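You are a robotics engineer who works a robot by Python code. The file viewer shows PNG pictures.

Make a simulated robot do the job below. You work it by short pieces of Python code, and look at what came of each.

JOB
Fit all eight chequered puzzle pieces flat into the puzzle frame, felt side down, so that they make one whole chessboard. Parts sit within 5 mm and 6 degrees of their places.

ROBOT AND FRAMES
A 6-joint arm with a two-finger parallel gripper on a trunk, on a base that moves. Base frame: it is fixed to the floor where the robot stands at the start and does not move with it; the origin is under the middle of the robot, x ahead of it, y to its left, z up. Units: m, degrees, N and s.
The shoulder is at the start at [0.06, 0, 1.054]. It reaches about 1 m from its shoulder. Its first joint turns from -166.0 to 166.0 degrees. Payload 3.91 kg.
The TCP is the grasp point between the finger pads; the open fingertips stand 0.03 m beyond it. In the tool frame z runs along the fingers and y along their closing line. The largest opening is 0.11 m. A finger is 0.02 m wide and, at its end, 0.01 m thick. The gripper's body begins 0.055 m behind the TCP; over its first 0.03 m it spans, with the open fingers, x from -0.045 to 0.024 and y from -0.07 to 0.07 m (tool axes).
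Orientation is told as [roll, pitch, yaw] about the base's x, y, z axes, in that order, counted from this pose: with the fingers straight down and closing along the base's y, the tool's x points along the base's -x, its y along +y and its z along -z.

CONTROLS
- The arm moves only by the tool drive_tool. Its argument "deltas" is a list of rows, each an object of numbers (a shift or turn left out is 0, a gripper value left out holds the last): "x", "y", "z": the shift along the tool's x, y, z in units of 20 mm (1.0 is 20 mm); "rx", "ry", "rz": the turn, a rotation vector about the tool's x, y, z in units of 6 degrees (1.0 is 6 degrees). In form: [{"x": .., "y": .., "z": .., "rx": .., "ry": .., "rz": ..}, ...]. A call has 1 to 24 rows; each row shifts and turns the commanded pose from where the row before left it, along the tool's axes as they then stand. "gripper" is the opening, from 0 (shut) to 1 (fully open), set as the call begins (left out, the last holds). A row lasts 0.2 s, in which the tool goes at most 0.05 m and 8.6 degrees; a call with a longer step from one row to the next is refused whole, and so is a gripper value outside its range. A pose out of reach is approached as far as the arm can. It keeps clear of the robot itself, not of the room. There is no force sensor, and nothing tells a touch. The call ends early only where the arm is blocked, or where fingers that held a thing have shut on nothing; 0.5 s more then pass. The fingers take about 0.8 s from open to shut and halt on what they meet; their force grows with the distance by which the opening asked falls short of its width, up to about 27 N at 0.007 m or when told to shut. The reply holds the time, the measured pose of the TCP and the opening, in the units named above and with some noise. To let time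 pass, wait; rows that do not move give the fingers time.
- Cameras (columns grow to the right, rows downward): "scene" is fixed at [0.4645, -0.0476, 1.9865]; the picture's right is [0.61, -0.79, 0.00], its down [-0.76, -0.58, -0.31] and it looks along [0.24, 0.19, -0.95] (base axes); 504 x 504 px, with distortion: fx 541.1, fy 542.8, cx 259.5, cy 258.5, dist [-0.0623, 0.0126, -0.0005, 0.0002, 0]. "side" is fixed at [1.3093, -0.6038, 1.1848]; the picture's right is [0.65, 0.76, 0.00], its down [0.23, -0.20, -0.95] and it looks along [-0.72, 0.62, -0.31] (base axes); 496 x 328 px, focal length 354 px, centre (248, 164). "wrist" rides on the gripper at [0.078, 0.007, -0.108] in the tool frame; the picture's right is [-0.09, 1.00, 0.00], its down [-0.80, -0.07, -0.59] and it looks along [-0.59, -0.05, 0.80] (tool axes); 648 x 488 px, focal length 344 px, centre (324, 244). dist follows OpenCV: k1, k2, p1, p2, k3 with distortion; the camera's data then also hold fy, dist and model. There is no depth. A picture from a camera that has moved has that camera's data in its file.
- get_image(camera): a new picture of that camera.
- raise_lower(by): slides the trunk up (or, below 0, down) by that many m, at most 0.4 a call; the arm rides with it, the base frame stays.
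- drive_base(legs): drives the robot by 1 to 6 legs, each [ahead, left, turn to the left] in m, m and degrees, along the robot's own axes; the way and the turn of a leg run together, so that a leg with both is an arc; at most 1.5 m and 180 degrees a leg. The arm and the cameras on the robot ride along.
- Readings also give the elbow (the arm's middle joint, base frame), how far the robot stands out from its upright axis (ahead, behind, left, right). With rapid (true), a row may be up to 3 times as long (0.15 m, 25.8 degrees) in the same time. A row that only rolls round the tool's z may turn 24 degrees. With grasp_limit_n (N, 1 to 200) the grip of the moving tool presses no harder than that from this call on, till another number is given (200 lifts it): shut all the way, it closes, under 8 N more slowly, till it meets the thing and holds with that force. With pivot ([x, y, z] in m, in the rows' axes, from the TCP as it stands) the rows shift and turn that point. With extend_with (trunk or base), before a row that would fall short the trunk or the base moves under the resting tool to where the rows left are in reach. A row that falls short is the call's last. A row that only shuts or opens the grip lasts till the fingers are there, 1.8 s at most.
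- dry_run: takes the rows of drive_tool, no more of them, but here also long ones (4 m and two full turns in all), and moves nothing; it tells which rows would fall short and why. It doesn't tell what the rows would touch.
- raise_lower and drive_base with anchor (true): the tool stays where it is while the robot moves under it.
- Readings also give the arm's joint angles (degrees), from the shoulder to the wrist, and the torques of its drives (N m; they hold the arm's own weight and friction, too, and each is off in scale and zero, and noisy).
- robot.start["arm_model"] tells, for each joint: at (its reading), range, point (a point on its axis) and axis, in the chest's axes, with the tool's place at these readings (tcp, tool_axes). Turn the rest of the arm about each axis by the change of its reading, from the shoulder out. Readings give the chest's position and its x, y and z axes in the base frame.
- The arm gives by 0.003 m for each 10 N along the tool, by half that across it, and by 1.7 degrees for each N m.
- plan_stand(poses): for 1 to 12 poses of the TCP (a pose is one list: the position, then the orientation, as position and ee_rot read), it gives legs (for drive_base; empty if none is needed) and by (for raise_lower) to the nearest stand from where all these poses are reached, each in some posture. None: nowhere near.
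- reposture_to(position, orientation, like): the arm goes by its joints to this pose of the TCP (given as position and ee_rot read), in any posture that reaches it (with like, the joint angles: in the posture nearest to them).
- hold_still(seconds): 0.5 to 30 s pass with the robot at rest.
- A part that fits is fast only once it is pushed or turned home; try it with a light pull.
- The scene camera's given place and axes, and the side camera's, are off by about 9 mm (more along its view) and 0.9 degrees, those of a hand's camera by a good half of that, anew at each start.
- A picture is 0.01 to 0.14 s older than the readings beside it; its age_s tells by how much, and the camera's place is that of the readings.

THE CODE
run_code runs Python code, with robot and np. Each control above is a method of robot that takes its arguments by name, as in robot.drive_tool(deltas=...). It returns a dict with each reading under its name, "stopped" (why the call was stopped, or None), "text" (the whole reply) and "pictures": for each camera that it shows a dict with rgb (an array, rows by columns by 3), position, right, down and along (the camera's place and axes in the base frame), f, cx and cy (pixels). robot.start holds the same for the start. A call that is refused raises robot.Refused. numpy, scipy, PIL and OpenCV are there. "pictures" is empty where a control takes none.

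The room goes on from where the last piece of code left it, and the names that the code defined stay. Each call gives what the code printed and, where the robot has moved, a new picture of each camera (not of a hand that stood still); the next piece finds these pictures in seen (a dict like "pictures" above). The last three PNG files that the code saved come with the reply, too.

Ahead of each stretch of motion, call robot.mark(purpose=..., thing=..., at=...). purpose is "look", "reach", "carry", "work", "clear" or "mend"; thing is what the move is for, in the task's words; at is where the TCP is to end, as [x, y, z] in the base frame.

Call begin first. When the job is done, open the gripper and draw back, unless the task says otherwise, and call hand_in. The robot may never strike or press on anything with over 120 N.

Request:
begin()

```text
The code runs in /workdir/runs/start0.
time: 0.0
position: [0.2712, -0.3966, 1.0456]
ee_rot: [0.1, -0.1, 0.0]
grip_width: 0.1099
joint angles: [53.5, 26.4, 0.0, 91.0, 0.0, 62.6, -53.5]
joint torques: [-0.42, -15.24, 0.9, -6.37, -0.83, 0.22, -0.28]
elbow: [0.1468, -0.1189, 1.4616]
trunk travel left (down, up): [-0.469, 0.071]
robot x, y, heading: [0.0001, 0.0018, 0.1]
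stands out: [0.38, 0.28, 0.28, 0.466]
chest position: [-0.0003, -0.0006, 1.0536]
chest axes: [[1.0, 0.0, -0.0003], [0.0, 1.0, 0.0012], [0.0003, -0.0012, 1.0]]
at 0 s; pictures: scene, wrist, side
```

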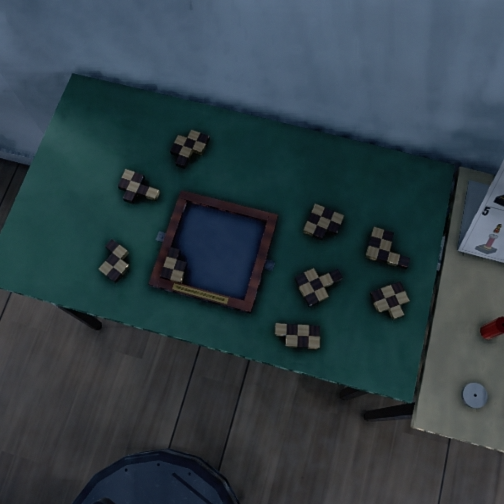

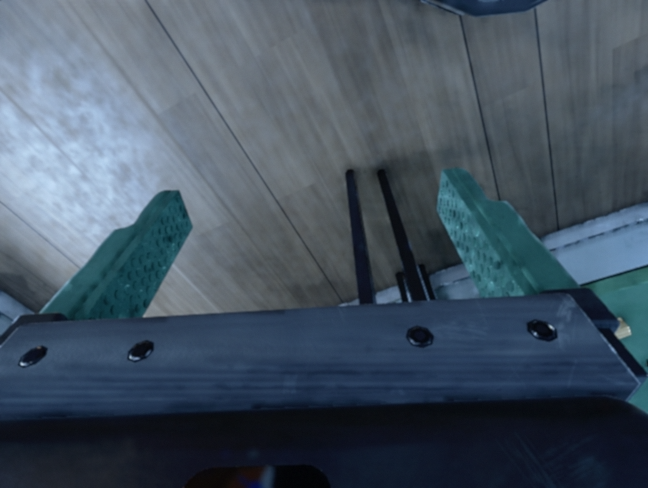

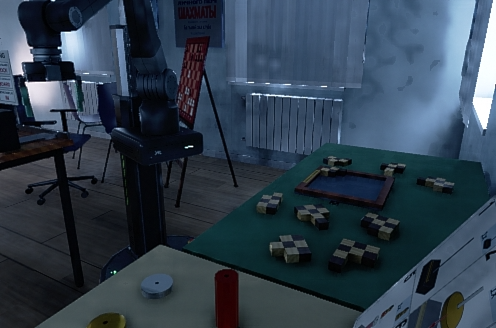

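```python
from PIL import Image
import cv2
print(robot.start.keys())
for k,v in robot.start.items():
    if k not in('pictures','text'): print(k,v)
P=robot.start['pictures']
for c in P: print(c,{k:v for k,v in P[c].items() if k!='rgb'})
ims=[robot.get_image(camera='scene') for i in range(12)]
print(ims[0].keys())
```

```text
dict_keys(['stopped', 'text', 'time', 'position', 'ee_rot', 'grip_width', 'joint angles', 'joint torques', 'elbow', 'trunk travel left (down, up)', 'robot x, y, heading', 'stands out', 'chest position', 'chest axes', 'pictures', 'arm_model'])
stopped None
time 0.0
position [0.2712, -0.3966, 1.0456]
ee_rot [0.1, -0.1, 0.0]
grip_width 0.1099
joint angles [53.5, 26.4, 0.0, 91.0, 0.0, 62.6, -53.5]
joint torques [-0.42, -15.24, 0.9, -6.37, -0.83, 0.22, -0.28]
elbow [0.1468, -0.1189, 1.4616]
trunk travel left (down, up) [-0.469, 0.071]
robot x, y, heading [0.0001, 0.0018, 0.1]
stands out [0.38, 0.28, 0.28, 0.466]
chest position [-0.0003, -0.0006, 1.0536]
chest axes [[1.0, 0.0, -0.0003], [0.0, 1.0, 0.0012], [0.0003, -0.0012, 1.0]]
arm_model {'at': [53.48, 26.43, 0.0, 90.99, 0.0, 62.57, -53.48], 'range': [[-164.0, 164.0], [-84.0, 118.0], [0.0, 0.0], [2.0, 152.0], [-164.0, 164.0], [-115.0, 115.0], [-172.0, 172.0]], 'point': [[0.0598, 0.001, -0.1799], [0.0597, 0.0012, 0.0001], [0.0939, -0.0448, 0.1157], [0.1469, -0.1161, 0.4076], [0.1941, -0.1799, 0.3102], [0.2711, -0.3934, 0.1978], [0.2711, -0.3935, 0.1278]], 'axis': [[0.0003, -0.0012, -1.0], [0.8036, 0.5951, -0.0005], [0.0, 0.0, 0.0], [0.8036, 0.5951, -0.0005], [0.5284, -0.7138, -0.4596], [0.8036, 0.5952, -0.0005], [0.0003, -0.0013, -1.0]], 'slides': [False, False, False, False, False, False, False], 'tcp': [0.2711, -0.3936, -0.0072], 'tool_axes': [[-1.0, 0.0, -0.0003], [0.0, 1.0, -0.0013], [0.0003, -0.0013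, -1.0]]}
scene {'position': array([ 0.4645, -0.0476,  1.9865]), 'right': array([ 0.608 , -0.7939,  0.    ]), 'down': array([-0.7556, -0.5787, -0.3068]), 'along': array([ 0.2436,  0.1866, -0.9518]), 'f': 541.1, 'cx': 259.5, 'cy': 258.5, 'fy': 542.8, 'dist': array([-0.0623,  0.0126, -0.0005,  0.0002,  0.    ]), 'model': 'radial', 'age_s': 0.122}
wrist {'position': array([ 0.1939, -0.3888,  1.1538]), 'right': array([8.740e-02, 9.962e-01, 4.000e-04]), 'down': array([ 0.8001, -0.0704,  0.5957]), 'along': array([ 0.5934, -0.0518, -0.8032]), 'f': 344.0, 'cx': 324.0, 'cy': 244.0, 'age_s': 0.126}
side {'position': array([ 1.3093, -0.6038,  1.1848]), 'right': array([0.651, 0.759, 0.   ]), 'down': array([ 0.232 , -0.199 , -0.9521]), 'along': array([-0.7227,  0.6199, -0.3057]), 'f': 353.9, 'cx': 248.0, 'cy': 164.0, 'age_s': 0.107}
dict_keys(['stopped', 'text', 'taken', 'pictures'])
at 0 s; pictures: none, as the robot has not moved
```

```python
def avg(cam,n=12):
    r=[robot.get_image(camera=cam)['pictures'][cam] for i in range(n)]
    d=dict(r[-1]); d['rgb']=np.mean([x['rgb'].astype(np.float32) for x in r],0)
    for k in ('position','right','down','along'):
        d[k]=np.mean([x[k] for x in r],0)
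    return d
S0=avg('scene',24); D0=avg('side',24)
def crop(im,box,s,name,g=0.7):
    a=im[box[1]:box[3],box[0]:box[2]].astype(np.float32)
    a=cv2.resize(a,None,fx=s,fy=s,interpolation=cv2.INTER_CUBIC)
    a=255*(np.clip(a,0,255)/255)**g
    a=np.clip(a*1.15,0,255)
    Image.fromarray(a.astype(np.uint8)).save(name)
crop(S0['rgb'],(85,115,285,320),6,'a.png')
crop(S0['rgb'],(260,185,430,365),7,'b.png')
crop(D0['rgb'],(240,140,470,290),6,'c.png')
```

```text
at 0 s; pictures: a.png, b.png, c.png
```

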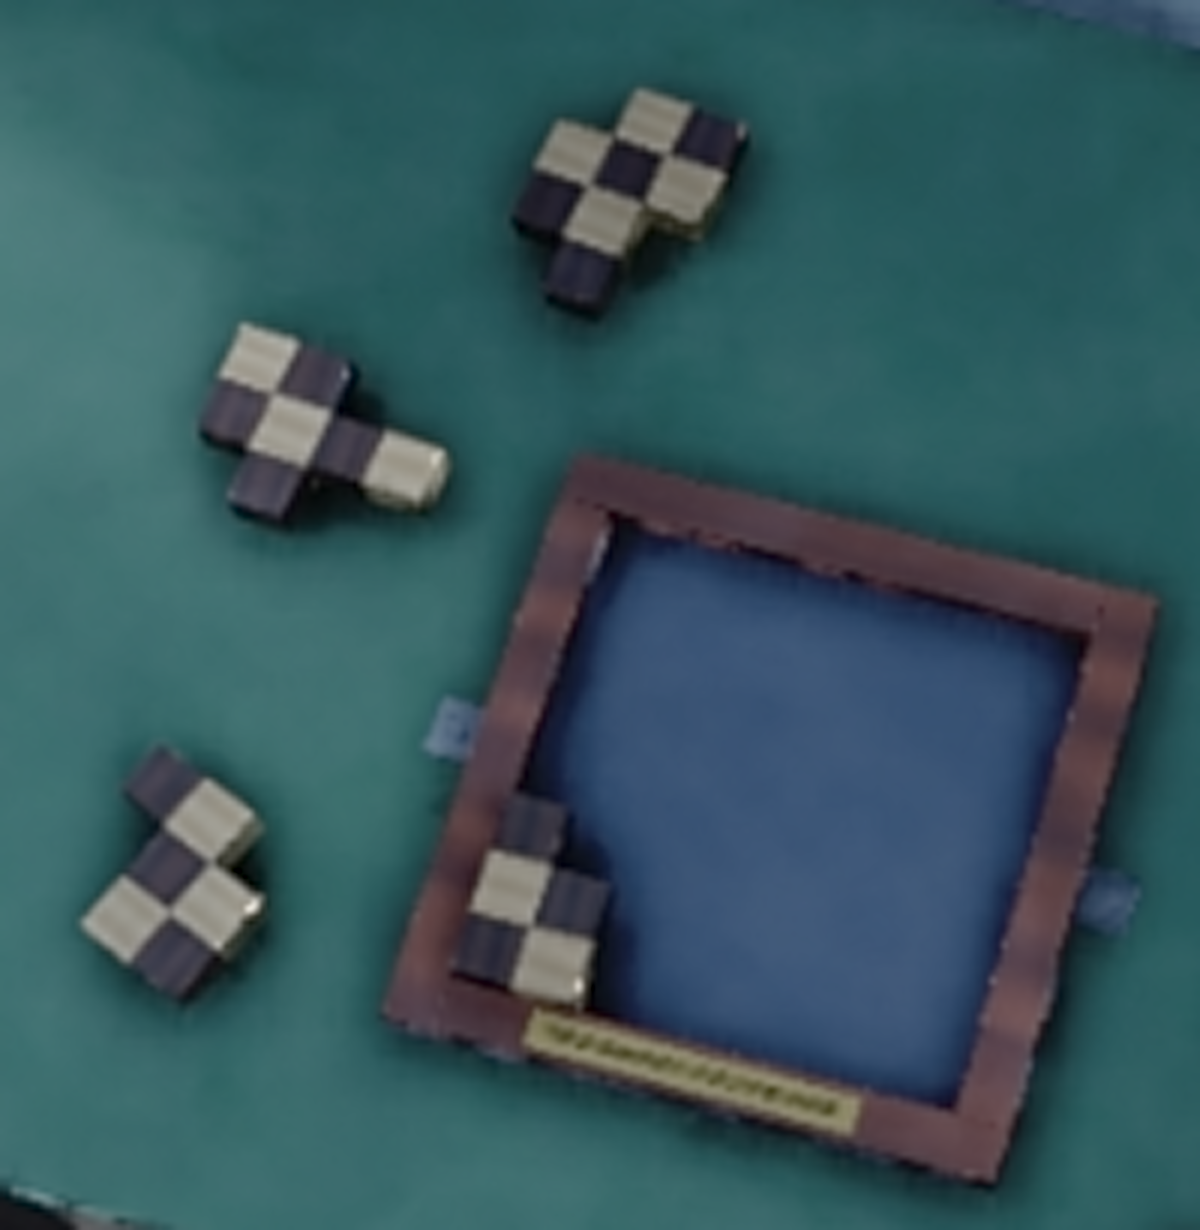

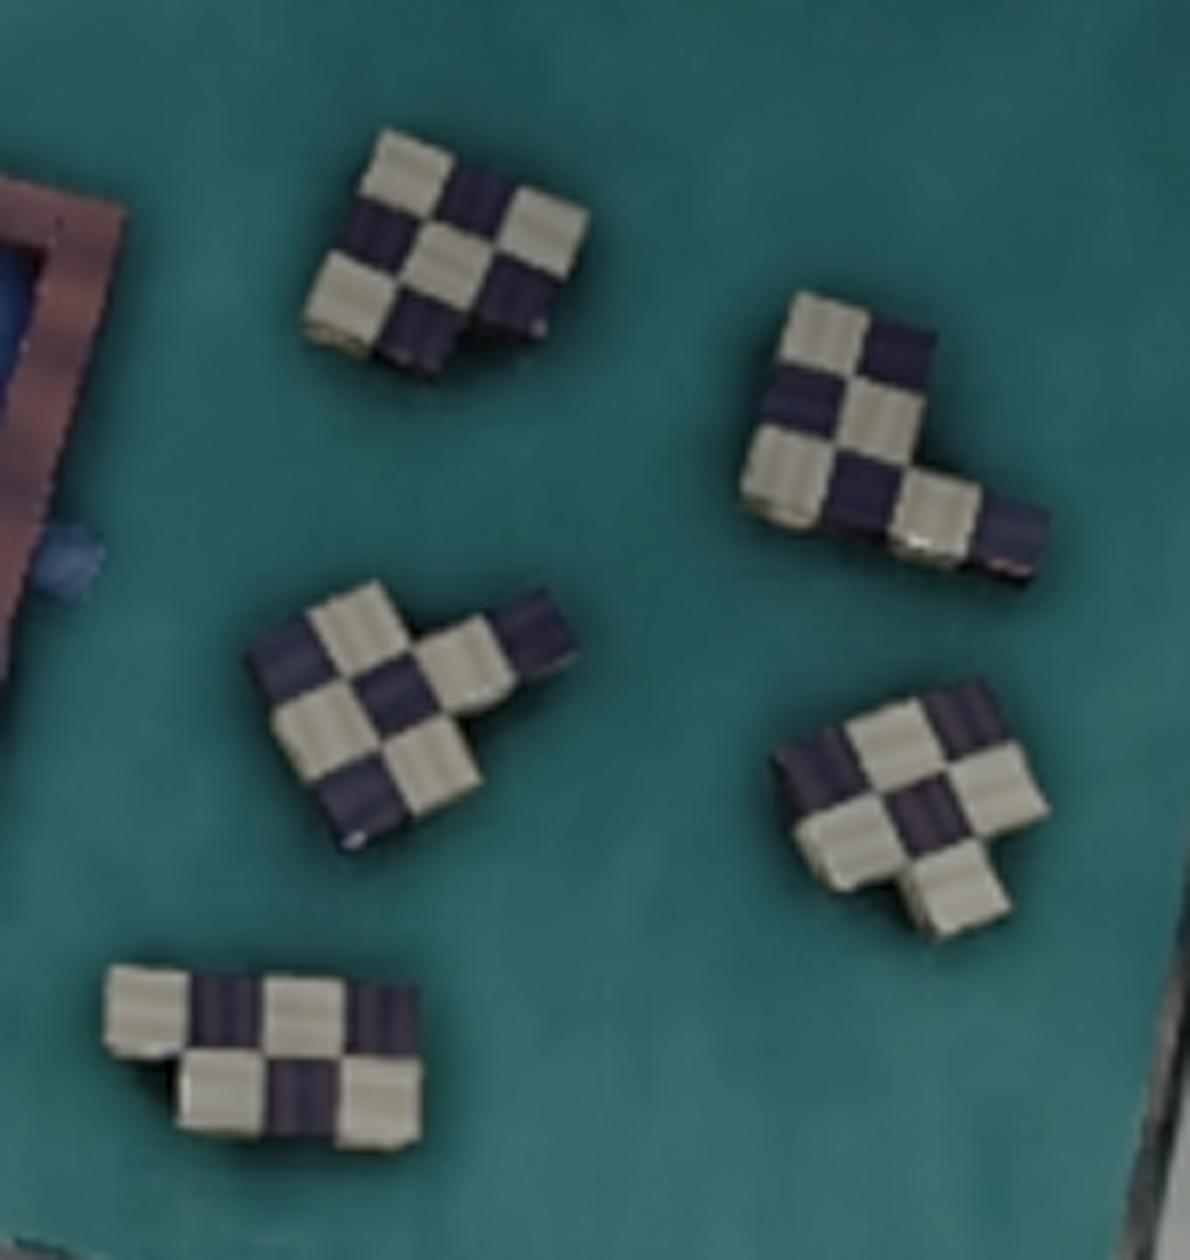

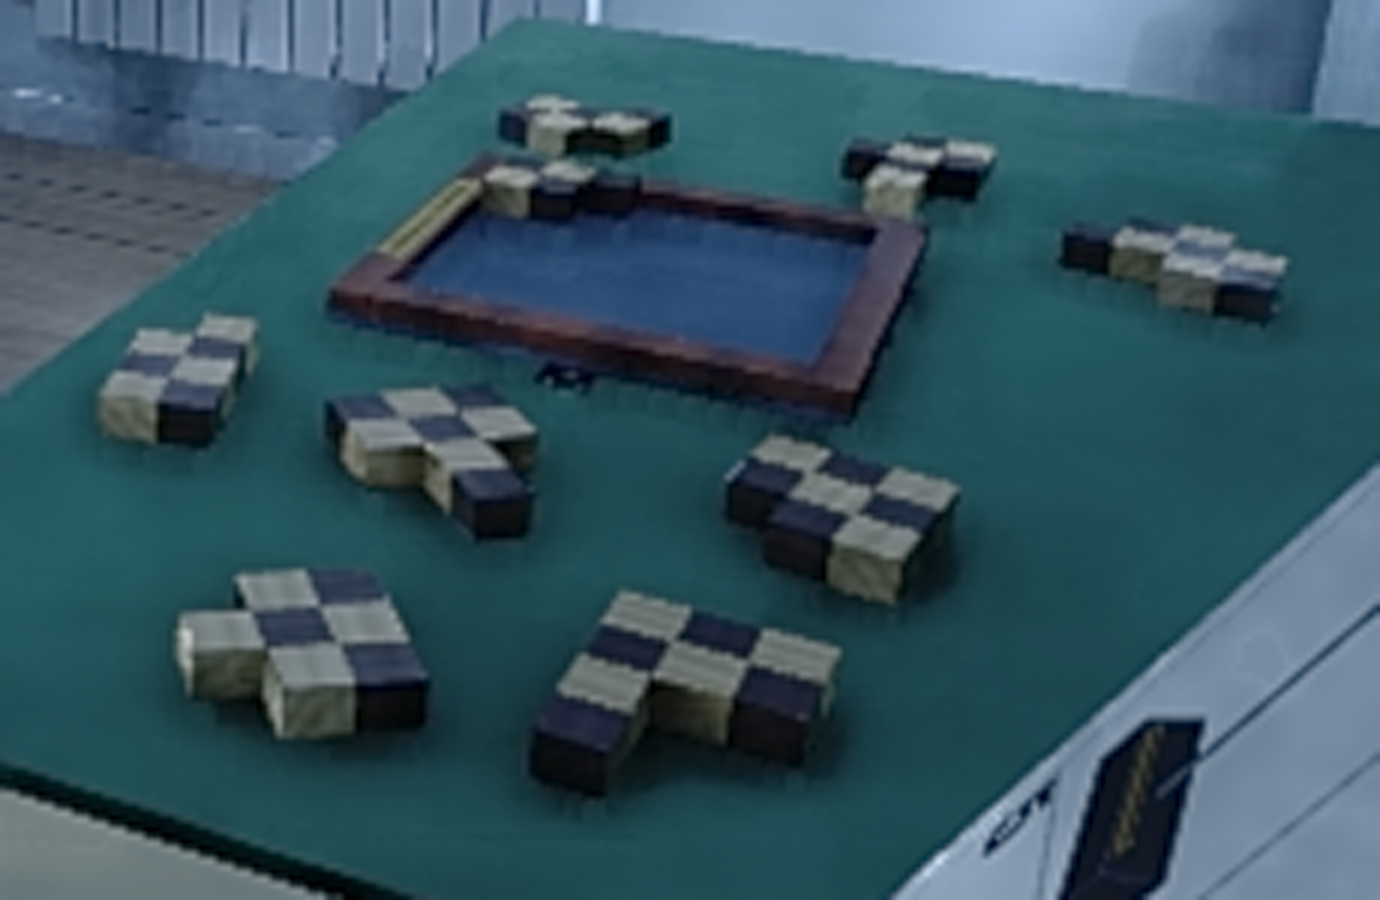

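```python
shapes={'A':['.LD','LDL','DL.','.D.'],'B':['LD..','DLDL','.D..'],'C':['DL.','.DL','.LD'],'D':['LDL','DLD','LD.'],
'E':['LD..','DL..','LDLD'],'F':['DL..','LDLD','DL..'],'G':['DLD','LDL','.L.'],'H':['LDLD','.LDL']}
cells={k:[(c,-r,ch) for r,row in enumerate(v) for c,ch in enumerate(row) if ch!='.'] for k,v in shapes.items()}
def rotc(cs,k):
    for i in range(k): cs=[(-y,x,c) for x,y,c in cs]
    return cs
fixed={(0,0),(0,1),(0,2),(1,0),(1,1)}
def solve(color=True):
    pl={}
    for n,cs in cells.items():
        pl[n]=[]
        for k in range(4):
            r=rotc(cs,k)
            for dx in range(-4,12):
                for dy in range(-4,12):
                    q=[(x+dx,y+dy,c) for x,y,c in r]
                    if all(0<=x<8 and 0<=y<8 and (x,y) not in fixed and (not color or ((x+y)%2==0)==(c=='D')) for x,y,c in q):
                        pl[n].append((k,dx,dy,frozenset((x,y) for x,y,c in q)))
    sols=[]
    def rec(used,left,cur):
        if not left: sols.append(dict(cur)); return
        t=next((x,y) for y in range(8) for x in range(8) if (x,y) not in used)
        for n in left:
            for p in pl[n]:
                if t in p[3] and not(p[3]&used):
                    cur[n]=p; rec(used|p[3],left-{n},cur); del cur[n]
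    rec(frozenset(fixed),set(cells),{})
    return sols
sols=solve()
print(len(sols),len(solve(False)))
for s in sols:
    for y in range(7,-1,-1):
        print(' '.join(next((n for n in s if (x,y) in s[n][3]),'#') for x in range(8)))
    print({n:s[n][:3] for n in s})
def camR(c): return np.array([c['right'],c['down'],c['along']],float)
def ray(c,uv):
    uv=np.atleast_2d(np.array(uv,float))
    K=np.array([[c['f'],0,c['cx']],[0,c.get('fy',c['f']),c['cy']],[0,0,1]])
    n=cv2.undistortPoints(uv[:,None],K,np.array(c.get('dist',np.zeros(5)),float))[:,0]
    d=np.c_[n,np.ones(len(n))]@camR(c)
    return d/np.linalg.norm(d,axis=1)[:,None]
def tri(c1,u1,c2,u2):
    d1=ray(c1,u1)[0];d2=ray(c2,u2)[0]
    t=np.linalg.lstsq(np.c_[d1,-d2],c2['position']-c1['position'],rcond=None)[0]
    a=c1['position']+t[0]*d1;b=c2['position']+t[1]*d2
    return (a+b)/2,np.linalg.norm(a-b)
def bp(c,uv,z):
    d=ray(c,uv); return c['position']+d*((z-c['position'][2])/d[:,2])[:,None]
fa=lambda x,y:(85+(x+.5)/6-.5,115+(y+.5)/6-.5)
fb=lambda x,y:(260+(x+.5)/7-.5,185+(y+.5)/7-.5)
fc=lambda x,y:(240+(x+.5)/6-.5,140+(y+.5)/6-.5)
for n,u,v in [('frame TR',fa(1160,598),fc(862,388)),('frame BR',fa(997,1180),fc(330,287)),('frame TL',fa(578,455),fc(927,225)),('D',fb(590,210),fc(888,562)),('E',fb(800,291),fc(841,648)),('H',fb(422,1140),fc(100,397))]:
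    print(n,tri(S0,u,D0,v))
```

```text
1 1
D D D A H H H H
D D D A A H H H
D D A A A F F F
C C A A B F F F
C C B B B B F E
# C C G B B F E
# # G G G E E E
# # G G G E E E
{'G': (2, 4, 0), 'E': (1, 5, 0), 'C': (2, 2, 2), 'B': (2, 5, 2), 'F': (3, 7, 5), 'A': (2, 4, 4), 'D': (0, 0, 7), 'H': (0, 4, 7)}
frame TR (array([0.8877023 , 0.22132092, 0.7964085 ]), np.float64(0.010705965993196918))
frame BR (array([0.66070323, 0.12803701, 0.80081529]), np.float64(0.007358017470983681))
frame TL (array([0.79704324, 0.44673089, 0.79381911]), np.float64(0.013779110319773663))
D (array([0.97731666, 0.09262918, 0.79606515]), np.float64(0.001415076615107078))
E (array([0.99766394, 0.02049256, 0.79684364]), np.float64(0.0021197608118725324))
H (array([ 0.686771  , -0.04337854,  0.80252621]), np.float64(0.002493023196543319))
at 0 s; pictures: none, as the robot has not moved
```

```python
from scipy.optimize import least_squares
from scipy.spatial.transform import Rotation as Rot, Slerp
from scipy.ndimage import map_coordinates
def proj(c,X):
    X=np.asarray(X,float); sh=X.shape[:-1]
    p=(X.reshape(-1,3)-c['position'])@camR(c).T
    x=p[:,0]/p[:,2];y=p[:,1]/p[:,2]
    if 'dist' in c:
        k1,k2,p1,p2,k3=c['dist'];r2=x*x+y*y;s=1+k1*r2+k2*r2*r2+k3*r2**3
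        x,y=x*s+2*p1*x*y+p2*(r2+2*x*x),y*s+p1*(r2+2*y*y)+2*p2*x*y
    return np.stack([c['f']*x+c['cx'],c.get('fy',c['f'])*y+c['cy']],-1).reshape(sh+(2,))
def R2(a): a=np.radians(a); return np.array([[np.cos(a),-np.sin(a)],[np.sin(a),np.cos(a)]])
obs={'A':[((1,0),fa(655,120)),((0,-1),fa(572,150)),((2,-1),fa(688,190)),((1,-2),fa(607,222)),((1,-1),fa(630,170))],
'B':[((0,0),fa(258,357)),((1,-1),fa(290,430)),((3,-1),fa(405,466))],
'C':[((1,0),fa(213,822)),((2,-1),fa(217,908)),((1,-2),fa(125,917))],
'D':[((0,0),fb(406,173)),((2,0),fb(543,232)),((1,-1),fb(447,266)),((0,-2),fb(350,298))],
'E':[((0,0),fb(823,335)),((1,-1),fb(879,420)),((0,-2),fb(790,471)),((2,-2),fb(935,512))],
'F':[((1,0),fb(360,630)),((0,-1),fb(327,728)),((2,-1),fb(465,665)),((1,-2),fb(432,765))],
'G':[((1,0),fb(896,745)),((0,-1),fb(852,840)),((2,-1),fb(997,790)),((1,-2),fb(957,886))],
'H':[((0,0),fb(148,1008)),((2,0),fb(304,1016)),((1,-1),fb(222,1090)),((3,-1),fb(380,1100))]}
ZT=0.798
pose0={}
for n,o in obs.items():
    g=np.array([a for a,b in o],float);w=bp(S0,[b for a,b in o],ZT)[:,:2]
    zg=g[:,0]+1j*g[:,1];zw=w[:,0]+1j*w[:,1]
    s=np.linalg.lstsq(np.c_[zg,np.ones(len(zg))],zw,rcond=None)[0]
    pose0[n]=np.array([s[1].real,s[1].imag,np.degrees(np.angle(s[0]))])
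    print(n,pose0[n].round(4),abs(s[0]).round(5))
o=bp(S0,[fa(383,1015),fa(997,1180),fa(1160,598),fa(578,455)],0.797);print(o, [np.linalg.norm(o[i]-o[i-1]) for i in range(4)],[np.degrees(np.arctan2(*(o[i]-o[i-1])[1::-1])) for i in range(4)],o.mean(0))
o=bp(S0,[fa(452,975),fa(955,1108),fa(1090,637),fa(612,515)],0.797);print(o, [np.linalg.norm(o[i]-o[i-1]) for i in range(4)],o.mean(0))
print('table',bp(S0,[(0,288),(413,402),(459,167),(73,73)],0.778))
def rect(c,cen,ang,z,half,res=0.00025,g=0.7,gain=1.15):
    hx,hy=(half,half) if np.isscalar(half) else half
    u=np.arange(-hx,hx,res)+res/2;v=(np.arange(-hy,hy,res)+res/2)[::-1]
    U,V=np.meshgrid(u,v);W=np.stack([U,V],-1)@R2(ang).T+np.array(cen[:2])
    uv=proj(c,np.dstack([W,np.full(U.shape,z)])).astype(np.float32)
    a=cv2.remap(c['rgb'].astype(np.float32),uv[...,0],uv[...,1],cv2.INTER_CUBIC)
    return np.clip(gain*255*(np.clip(a,0,255)/255)**g,0,255).astype(np.uint8)
Image.fromarray(rect(S0,(0.77,0.22),-68,ZT,(0.5,0.28),0.0007)).save('a.png')
crop(D0['rgb'],(0,0,250,300),4,'b.png')
crop(D0['rgb'],(285,150,405,220),12,'c.png')
```

```text
A [  0.9194   0.5386 -73.4007] 0.02588
B [  0.744    0.5724 -71.5877] 0.02527
C [  0.5856   0.478  -91.3217] 0.02484
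D [  0.9501   0.1498 -77.4523] 0.02499
E [ 9.87800e-01  5.00000e-03 -6.92465e+01] 0.02496
F [  0.7877   0.0798 -27.1747] 0.02514
G [  0.8634  -0.0783 -33.4808] 0.02511
H [ 6.68100e-01  4.93000e-02 -5.60285e+01] 0.02482
[[0.56687435 0.35014154 0.797     ]
 [0.65871225 0.12588283 0.797     ]
 [0.88280994 0.21777472 0.797     ]
 [0.79022019 0.44070573 0.797     ]] [np.float64(0.24100878524689173), np.float64(0.24233482725398267), np.float64(0.24220630950737004), np.float64(0.24139406346646414)] [np.float64(-157.92800737094313), np.float64(-67.73003586532249), np.float64(22.29622113382632), np.float64(112.55453758358559)] [0.72465418 0.2836262  0.797     ]
[[0.5949072  0.33950961 0.797     ]
 [0.67088029 0.15526016 0.797     ]
 [0.85280916 0.22974881 0.797     ]
 [0.77841394 0.41297714 0.797     ]] [np.float64(0.1976668957544029), np.float64(0.19929819586044104), np.float64(0.19658756815212472), np.float64(0.1977555774933961)] [0.72425265 0.28437393 0.797     ]
table [[ 0.34716875  0.6272636   0.778     ]
 [ 0.7170067  -0.27582713  0.778     ]
 [ 1.26853773 -0.06170646  0.778     ]
 [ 0.88307468  0.90254473  0.778     ]]
at 0 s; pictures: a.png, b.png, c.png
```

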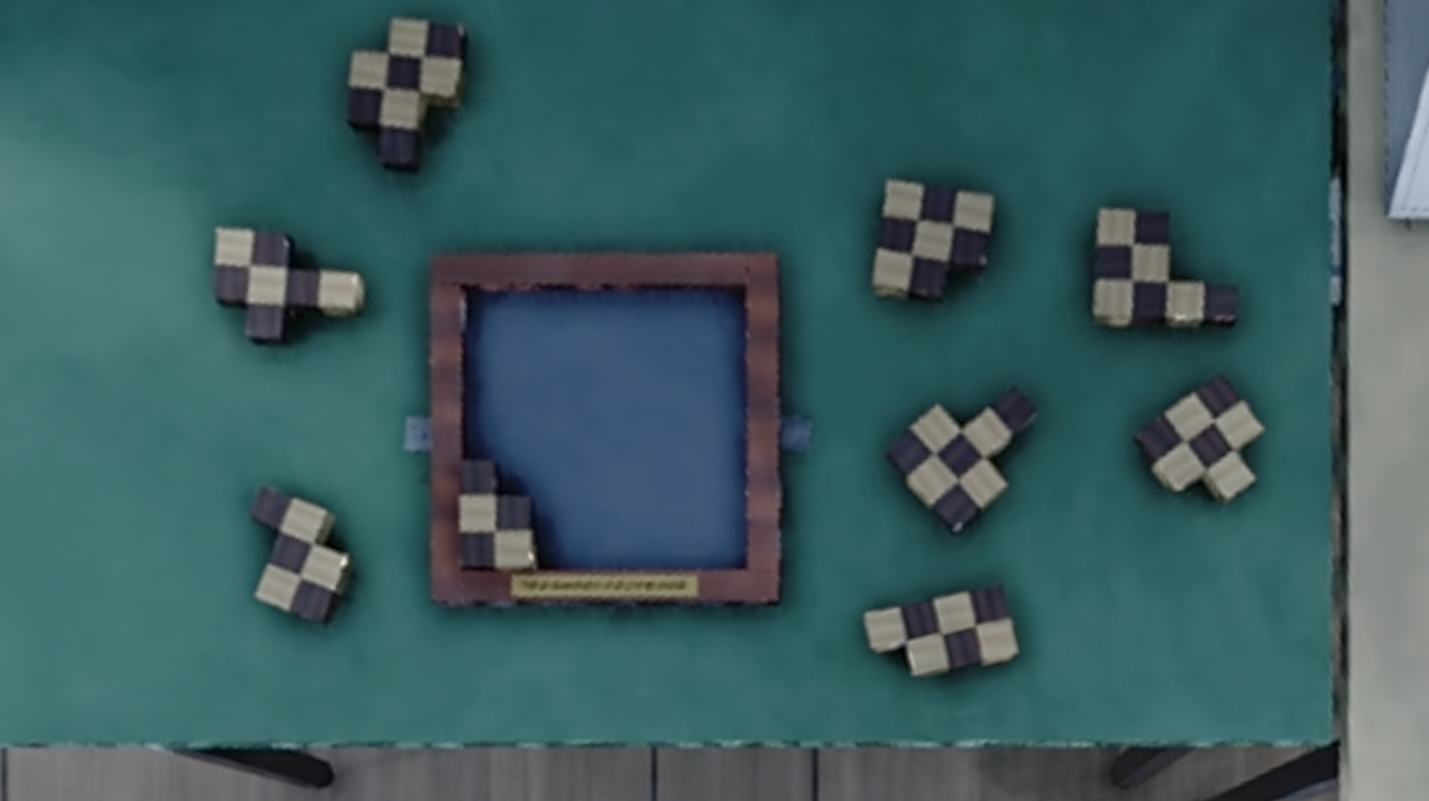

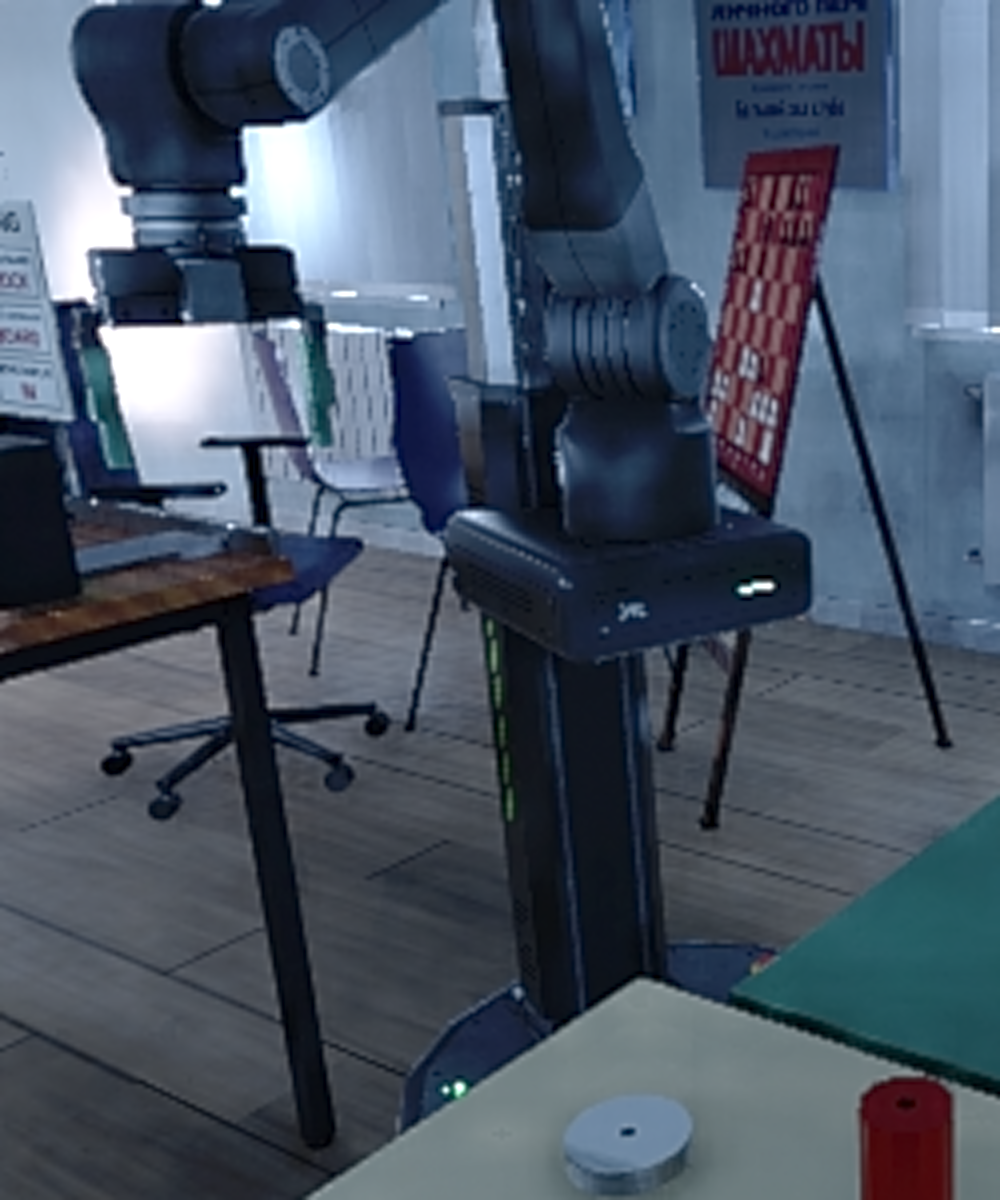

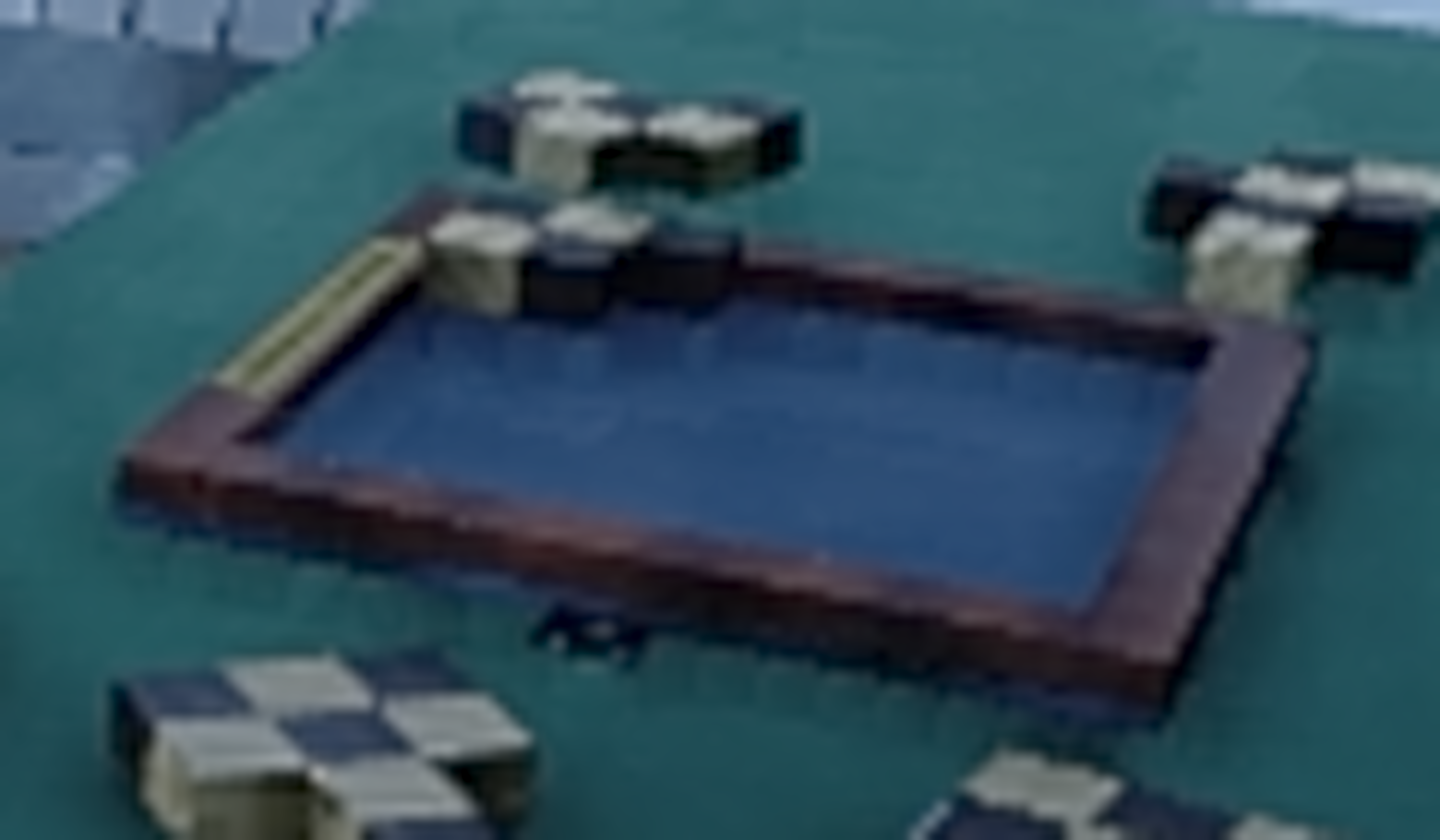

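```python
rs=[robot.get_image(camera='wrist') for i in range(20)]
print(rs[0]['text'],rs[0]['taken'])
for k in('position','right','down','along'):
    a=np.array([r['pictures']['wrist'][k] for r in rs]);print(k,a.mean(0),a.std(0))
print(np.std([r['pictures']['wrist']['rgb'].astype(float) for r in rs],0).mean())
W0=avg('wrist',16)
AM=robot.start['arm_model']
R0=np.diag([-1.,1,-1])
def Rtool(rpy): return Rot.from_euler('xyz',rpy,degrees=True).as_matrix()@R0
def fk(q):
    p=np.array(AM['tcp'],float);R=np.array(AM['tool_axes'],float).T
    for j in range(6,-1,-1):
        ax=np.array(AM['axis'][j],float)
        if not ax.any(): continue
        r=Rot.from_rotvec(ax/np.linalg.norm(ax)*np.radians(q[j]-AM['at'][j])).as_matrix();o=np.array(AM['point'][j])
        p=o+r@(p-o);R=r@R
    return p,R
def ik(p,yaw,base,zc=1.0536):
    Rb=Rot.from_euler('z',base[2],degrees=True).as_matrix()
    pc=Rb.T@(np.array(p)-[base[0],base[1],zc]);Rc=Rb.T@Rtool([0,0,yaw])
    q1=-np.degrees(np.arctan2(pc[1],pc[0]-.06))
    def f(x):
        a,b=fk(np.insert(x,2,0));return np.r_[a-pc,0.2*Rot.from_matrix(b@Rc.T).as_rotvec()]
    s=least_squares(f,[q1,40,80,0,60,-(yaw-base[2])-q1])
    return s.x.round(1),round(np.linalg.norm(s.fun),4)
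CS=0.0248
board=np.array([0.7245,0.284,-67.7])
sol={n:sols[0][n][:3] for n in sols[0]}
# grasp point in board cells, yaw relative to the board at the place
grasp={'E':((6,1.0),0),'G':((3,1),90),'C':((0.5,3.25),0),'D':((1,6.15),0),'H':((5.7,6.5),-90),'F':((6,4.1),0),'A':((3,5.5),-90),'B':((4,3),-90)}
def wrap(a): return (a+180)%360-180
def g_local(n):
    k,dx,dy=sol[n];return R2(-90*k)@(np.array(grasp[n][0])-[dx,dy])
def pickpose(n,ps):
    k=sol[n][0];d=wrap(board[2]+90*k-ps[2])
    return ps[:2]+R2(ps[2])@g_local(n)*CS,board[2]+90+grasp[n][1]-d
def placepose(n): return board[:2]+R2(board[2])@(np.array(grasp[n][0])-3.5)*CS,board[2]+90+grasp[n][1]
pl=[]
for n in grasp:
    a,ya=pickpose(n,pose0[n]);b,yb=placepose(n)
    print(n,a.round(3),round(ya),ik([*a,0.82],ya,(0.265,0.055,22)),ik([*a,0.92],ya,(0.265,0.055,22))[0],b.round(3),round(yb),ik([*b,0.83],yb,(0.265,0.055,22)))
    pl.append([*a,0.82,0,0,ya])
print(robot.plan_stand(poses=[[float(x) for x in p] for p in pl]))
crop(W0['rgb'],(20,150,230,330),5,'a.png');crop(W0['rgb'],(400,140,610,320),5,'b.png')
```

```text
taken 
position [ 0.1939 -0.3888  1.1538] [8.32667268e-17 1.11022302e-16 2.22044605e-16]
right [8.740e-02 9.962e-01 4.000e-04] [2.77555756e-17 3.33066907e-16 5.42101086e-20]
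down [ 0.8001 -0.0704  0.5957] [2.22044605e-16 0.00000000e+00 2.22044605e-16]
along [ 0.5934 -0.0518 -0.8032] [2.22044605e-16 2.08166817e-17 1.11022302e-16]
4.4587977313493345
E [ 0.973 -0.027] -69 (array([25.5, 68.3, 54. ,  0.1, 57.8, 65.7]), np.float64(0.0)) [25.5 60.  53.1  0.1 66.9 65.7] [0.691 0.203] 22 (array([ -6.2,  47.1, 108.2,   0.2,  24.7,   5.7]), np.float64(0.0))
G [ 0.87  -0.113] -33 (array([34.7, 60.8, 72.4,  0.1, 46.9, 20.7]), np.float64(0.0)) [34.8 51.2 71.6  0.1 57.2 20.7] [0.662 0.272] 112 (array([-17. ,  47.2, 107.8,   0.2,  25. , -73.5]), np.float64(0.0))
C [0.554 0.442] 179 (array([-4.390e+01,  5.050e+01,  1.011e+02,  1.000e-01,  2.830e+01,
       -1.129e+02]), np.float64(0.0)) [-4.390e+01  3.750e+01  1.003e+02  1.000e-01  4.220e+01 -1.129e+02] [0.691 0.35 ] 22 (array([-22.4,  50.8,  96.3,   0.1,  32.9,  22. ]), np.float64(0.0))
D [0.935 0.121] 13 (array([12. , 63.7, 65. ,  0.1, 51.3, -2.6]), np.float64(0.0)) [12.  54.8 64.2  0.1 61.1 -2.6] [0.762 0.366] 22 (array([-18.2,  55.3,  83.7,   0.1,  41. ,  17.8]), np.float64(0.0))
H [0.681 0.007] -56 (array([ 23. ,  47.8, 111.9,   0.2,  20.3,  54.9]), np.float64(0.0)) [2.30e+01 3.24e+01 1.11e+02 1.00e-01 3.66e+01 5.50e+01] [0.814 0.262] -68 (array([-5.4, 55.3, 83.8,  0.1, 40.9, 95.1]), np.float64(0.0))
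F [0.796 0.048] 153 (array([ 1.790e+01,  5.310e+01,  9.300e+01,  1.000e-01,  3.380e+01,
       -1.488e+02]), np.float64(0.0)) [ 1.790e+01  4.140e+01  9.220e+01  1.000e-01  4.640e+01 -1.488e+02] [0.762 0.232] 22 (array([-5.2, 51.3, 94.8,  0.1, 33.9,  4.8]), np.float64(0.0))
A [0.891 0.504] 107 (array([-20. ,  74.4,  39.6,   0.1,  66. , -64.7]), np.float64(0.0)) [-19.9  66.8  38.6   0.1  74.6 -64.7] [0.766 0.314] -68 (array([-1.330e+01,  5.370e+01,  8.810e+01,  1.000e-01,  3.820e+01,
        1.029e+02]), np.float64(0.0))
B [0.728 0.541] 108 (array([-32.6,  63.7,  64.8,   0.1,  51.4, -53.8]), np.float64(0.0)) [-32.6  54.8  64.1   0.1  61.1 -53.8] [0.718 0.268] -68 (array([-1.190e+01,  4.970e+01,  9.970e+01,  1.000e-01,  3.060e+01,
        1.015e+02]), np.float64(0.0))
{'stopped': None, 'text': 'legs: [[0.3, 0.075, 0.0]]\nby: 0.0', 'legs': [[0.3, 0.075, 0.0]], 'by': 0.0, 'pictures': {}}
at 0 s; pictures: scene, wrist, side, a.png, b.png
```

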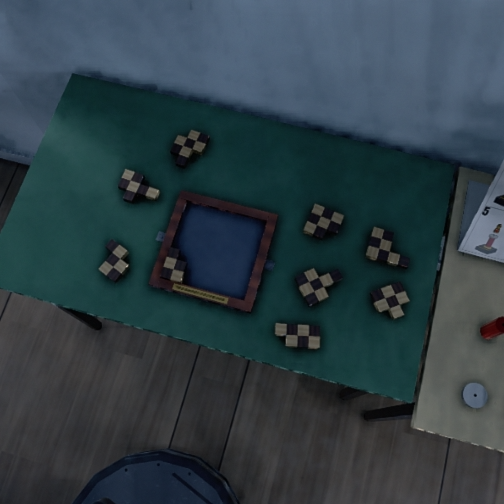

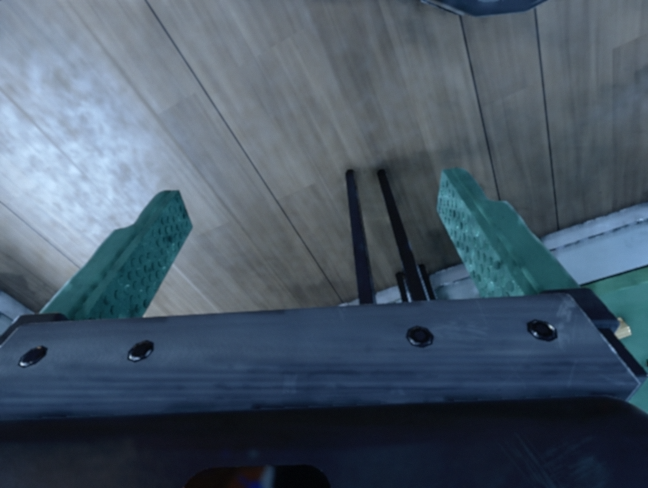

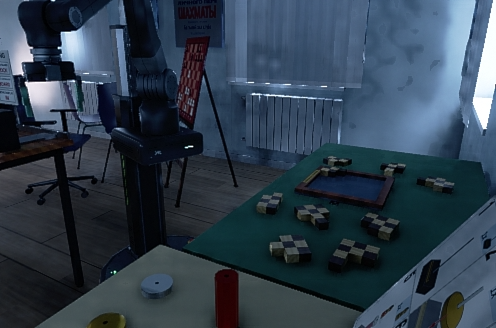

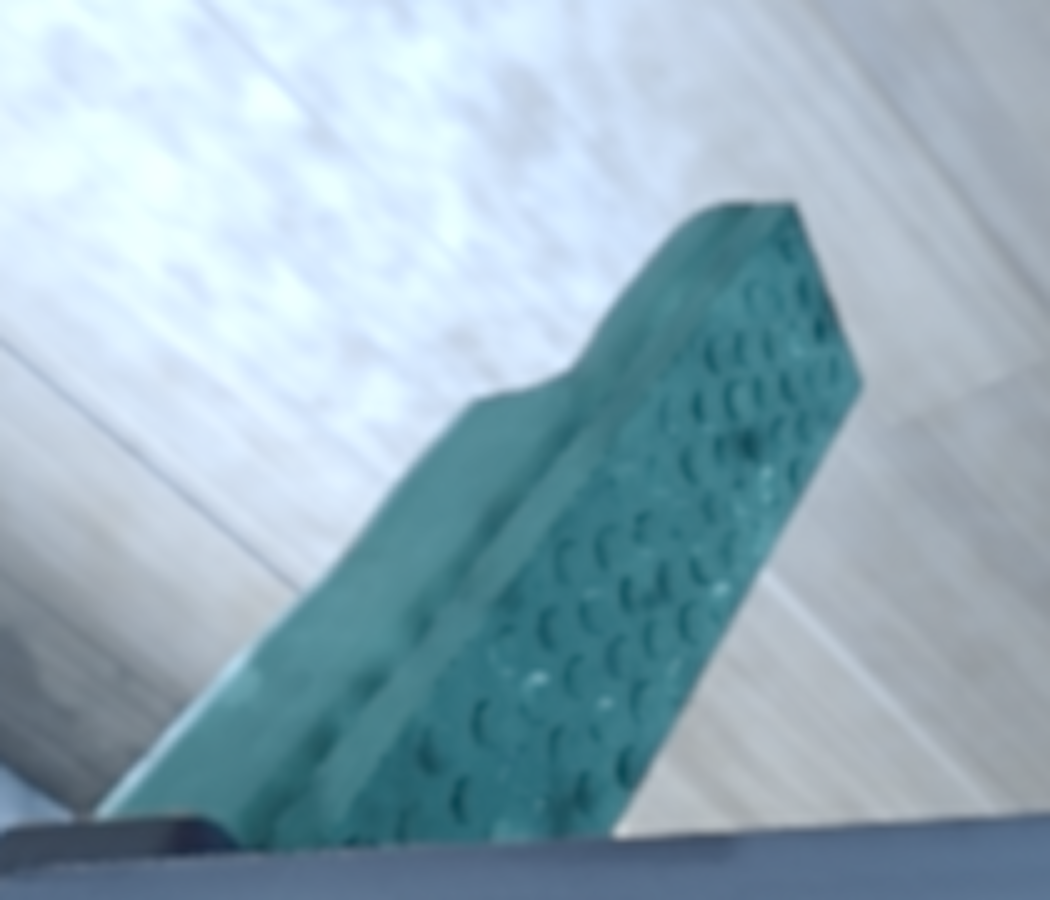

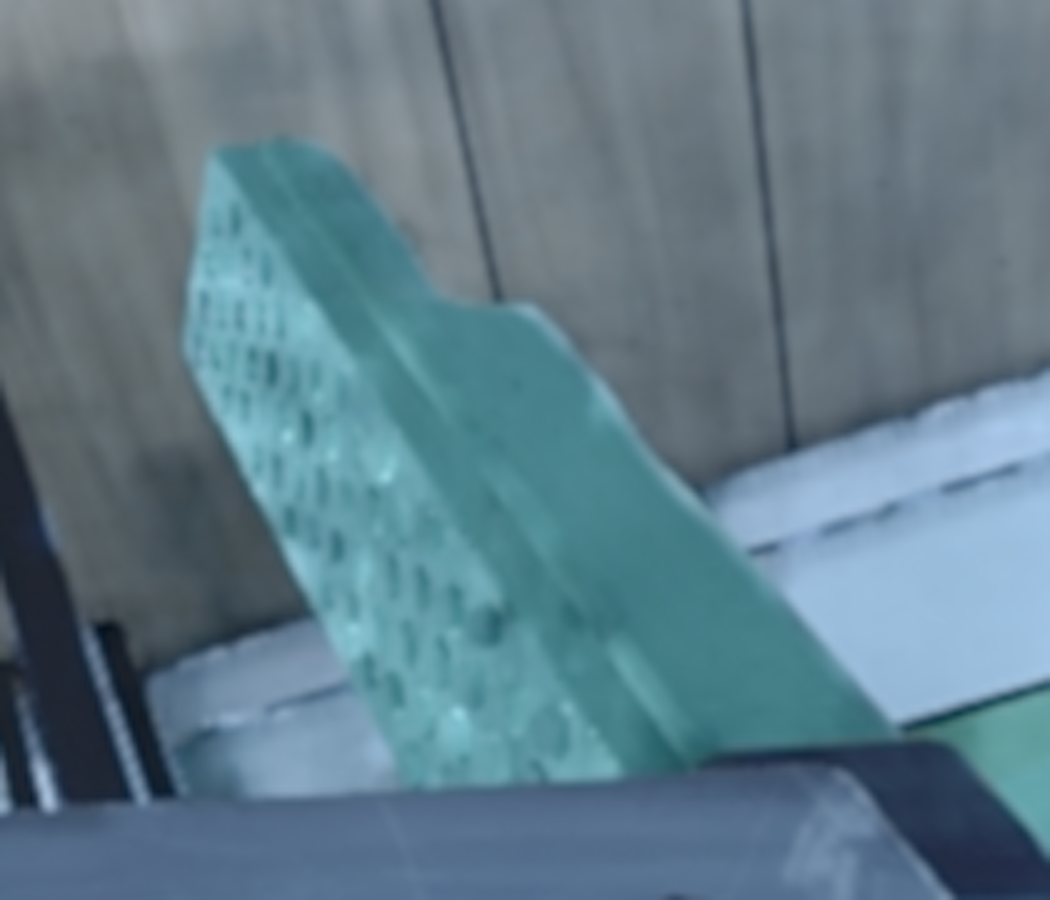

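```python
robot.mark(purpose='reach',thing='puzzle piece for the near right corner',at=[0.973,-0.027,0.822])
r=robot.drive_base(legs=[[0.275,0.0,22]])
print(r['text'])
last=r
```

```text
time: 2.2
position: [0.6677, -0.212, 1.0459]
ee_rot: [0.0, 0.1, 22.1]
grip_width: 0.1099
joint angles: [53.5, 26.5, 0.0, 90.9, 0.0, 62.7, -53.5]
joint torques: [-0.41, -15.49, 1.0, -6.36, -0.81, 0.23, -0.3]
elbow: [0.4476, 0.001, 1.4588]
trunk travel left (down, up): [-0.469, 0.071]
robot x, y, heading: [0.2656, 0.0532, 21.9]
stands out: [0.38, 0.28, 0.28, 0.466]
chest position: [0.2687, 0.0514, 1.0536]
chest axes: [[0.9267, 0.3758, -0.0004], [-0.3758, 0.9267, 0.0012], [0.0008, -0.0009, 1.0]]
at 2 s; pictures: scene, wrist, side
```

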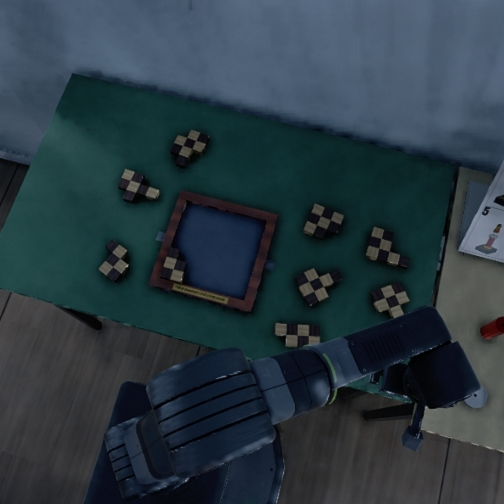

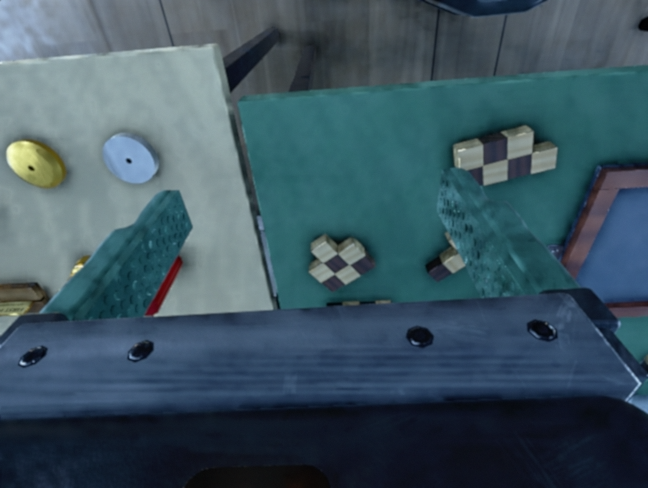

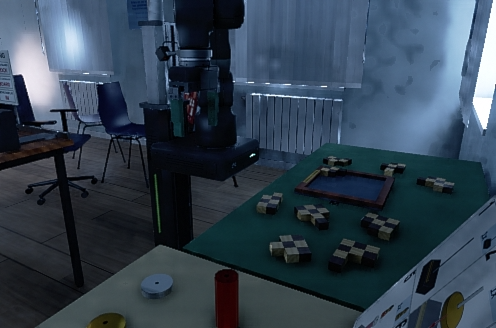

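```python
views=[]
def snap(r,tag,n=8):
    w=avg('wrist',n)
    v=dict(tag=tag,p=np.array(r['position'],float),rpy=np.array(r['ee_rot'],float),grip=r['grip_width'],cam=w,q=r['joint angles'],tq=r['joint torques'],chest=r['chest position'])
    views.append(v);return v
v=snap(last,'base')
def he(p,rpy,c):
    R=Rtool(rpy);return R.T@(c['position']-p),R.T@camR(c).T
a=he(v['p'],v['rpy'],v['cam']);b=he(np.array(robot.start['position']),robot.start['ee_rot'],W0)
print(a,b)
HEt0=(a[0]+b[0])/2;HER0=Rot.from_matrix([a[1],b[1]]).mean().as_matrix()
def mkcam(p,R,t=None,Rc=None,rgb=None):
    t=HEt if t is None else t;Rc=HER if Rc is None else Rc
    M=R@Rc
    return dict(position=p+R@t,right=M[:,0],down=M[:,1],along=M[:,2],f=344.0,cx=324.0,cy=244.0,rgb=rgb)
HEt,HER=HEt0.copy(),HER0.copy()
tips=np.array([[.01,-.055,.03],[-.01,-.055,.03],[.01,.055,.03],[-.01,.055,.03]])
tipuv=np.array([(178.6,190.2),(192.2,226),(442.2,169.6),(436.2,209.6)])
print(proj(mkcam(np.zeros(3),np.eye(3)),tips))
def f(x):
    c=mkcam(np.zeros(3),np.eye(3),HEt0+x[:3],Rot.from_rotvec(x[3:]).as_matrix()@HER0)
    return np.r_[(proj(c,tips)-tipuv).ravel()/0.7,x[:3]/0.004,x[3:]/0.007]
s=least_squares(f,np.zeros(6));print(s.x,s.fun.round(2))
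HEt=HEt0+s.x[:3];HER=Rot.from_rotvec(s.x[3:]).as_matrix()@HER0
c=mkcam(v['p'],Rtool(v['rpy']),rgb=v['cam']['rgb'])
Image.fromarray(np.vstack([rect(c,(0.76,0.03),-67.7,ZT,(0.25,0.13),0.0005),rect(S0,(0.76,0.03),-67.7,ZT,(0.25,0.13),0.0005)])).save('a.png')
crop(v['cam']['rgb'],(440,110,570,200),8,'b.png')
```

```text
(array([ 0.07755621,  0.00562132, -0.1068648 ]), array([[-0.08930887, -0.79893754, -0.59473333],
       [ 0.99608212, -0.07282153, -0.05172638],
       [-0.00195588, -0.59699532,  0.80226322]])) (array([ 0.07711104,  0.00798907, -0.10832097]), array([[-0.08740057, -0.80113847, -0.59199725],
       [ 0.99619891, -0.06936264, -0.05320357],
       [ 0.00149124, -0.59442462,  0.80414282]]))
[[199.47015118 190.96139946]
 [212.0668505  228.00577935]
 [449.38835641 170.70781559]
 [443.88053578 210.5937906 ]]
[-0.00396921  0.0049841   0.00697938 -0.00115683 -0.00554367 -0.00638419] [-0.27 -2.16  1.21  2.43 -0.69 -1.38 -0.04  1.38 -0.99  1.25  1.74 -0.17
 -0.79 -0.91]
at 2 s; pictures: a.png, b.png
```

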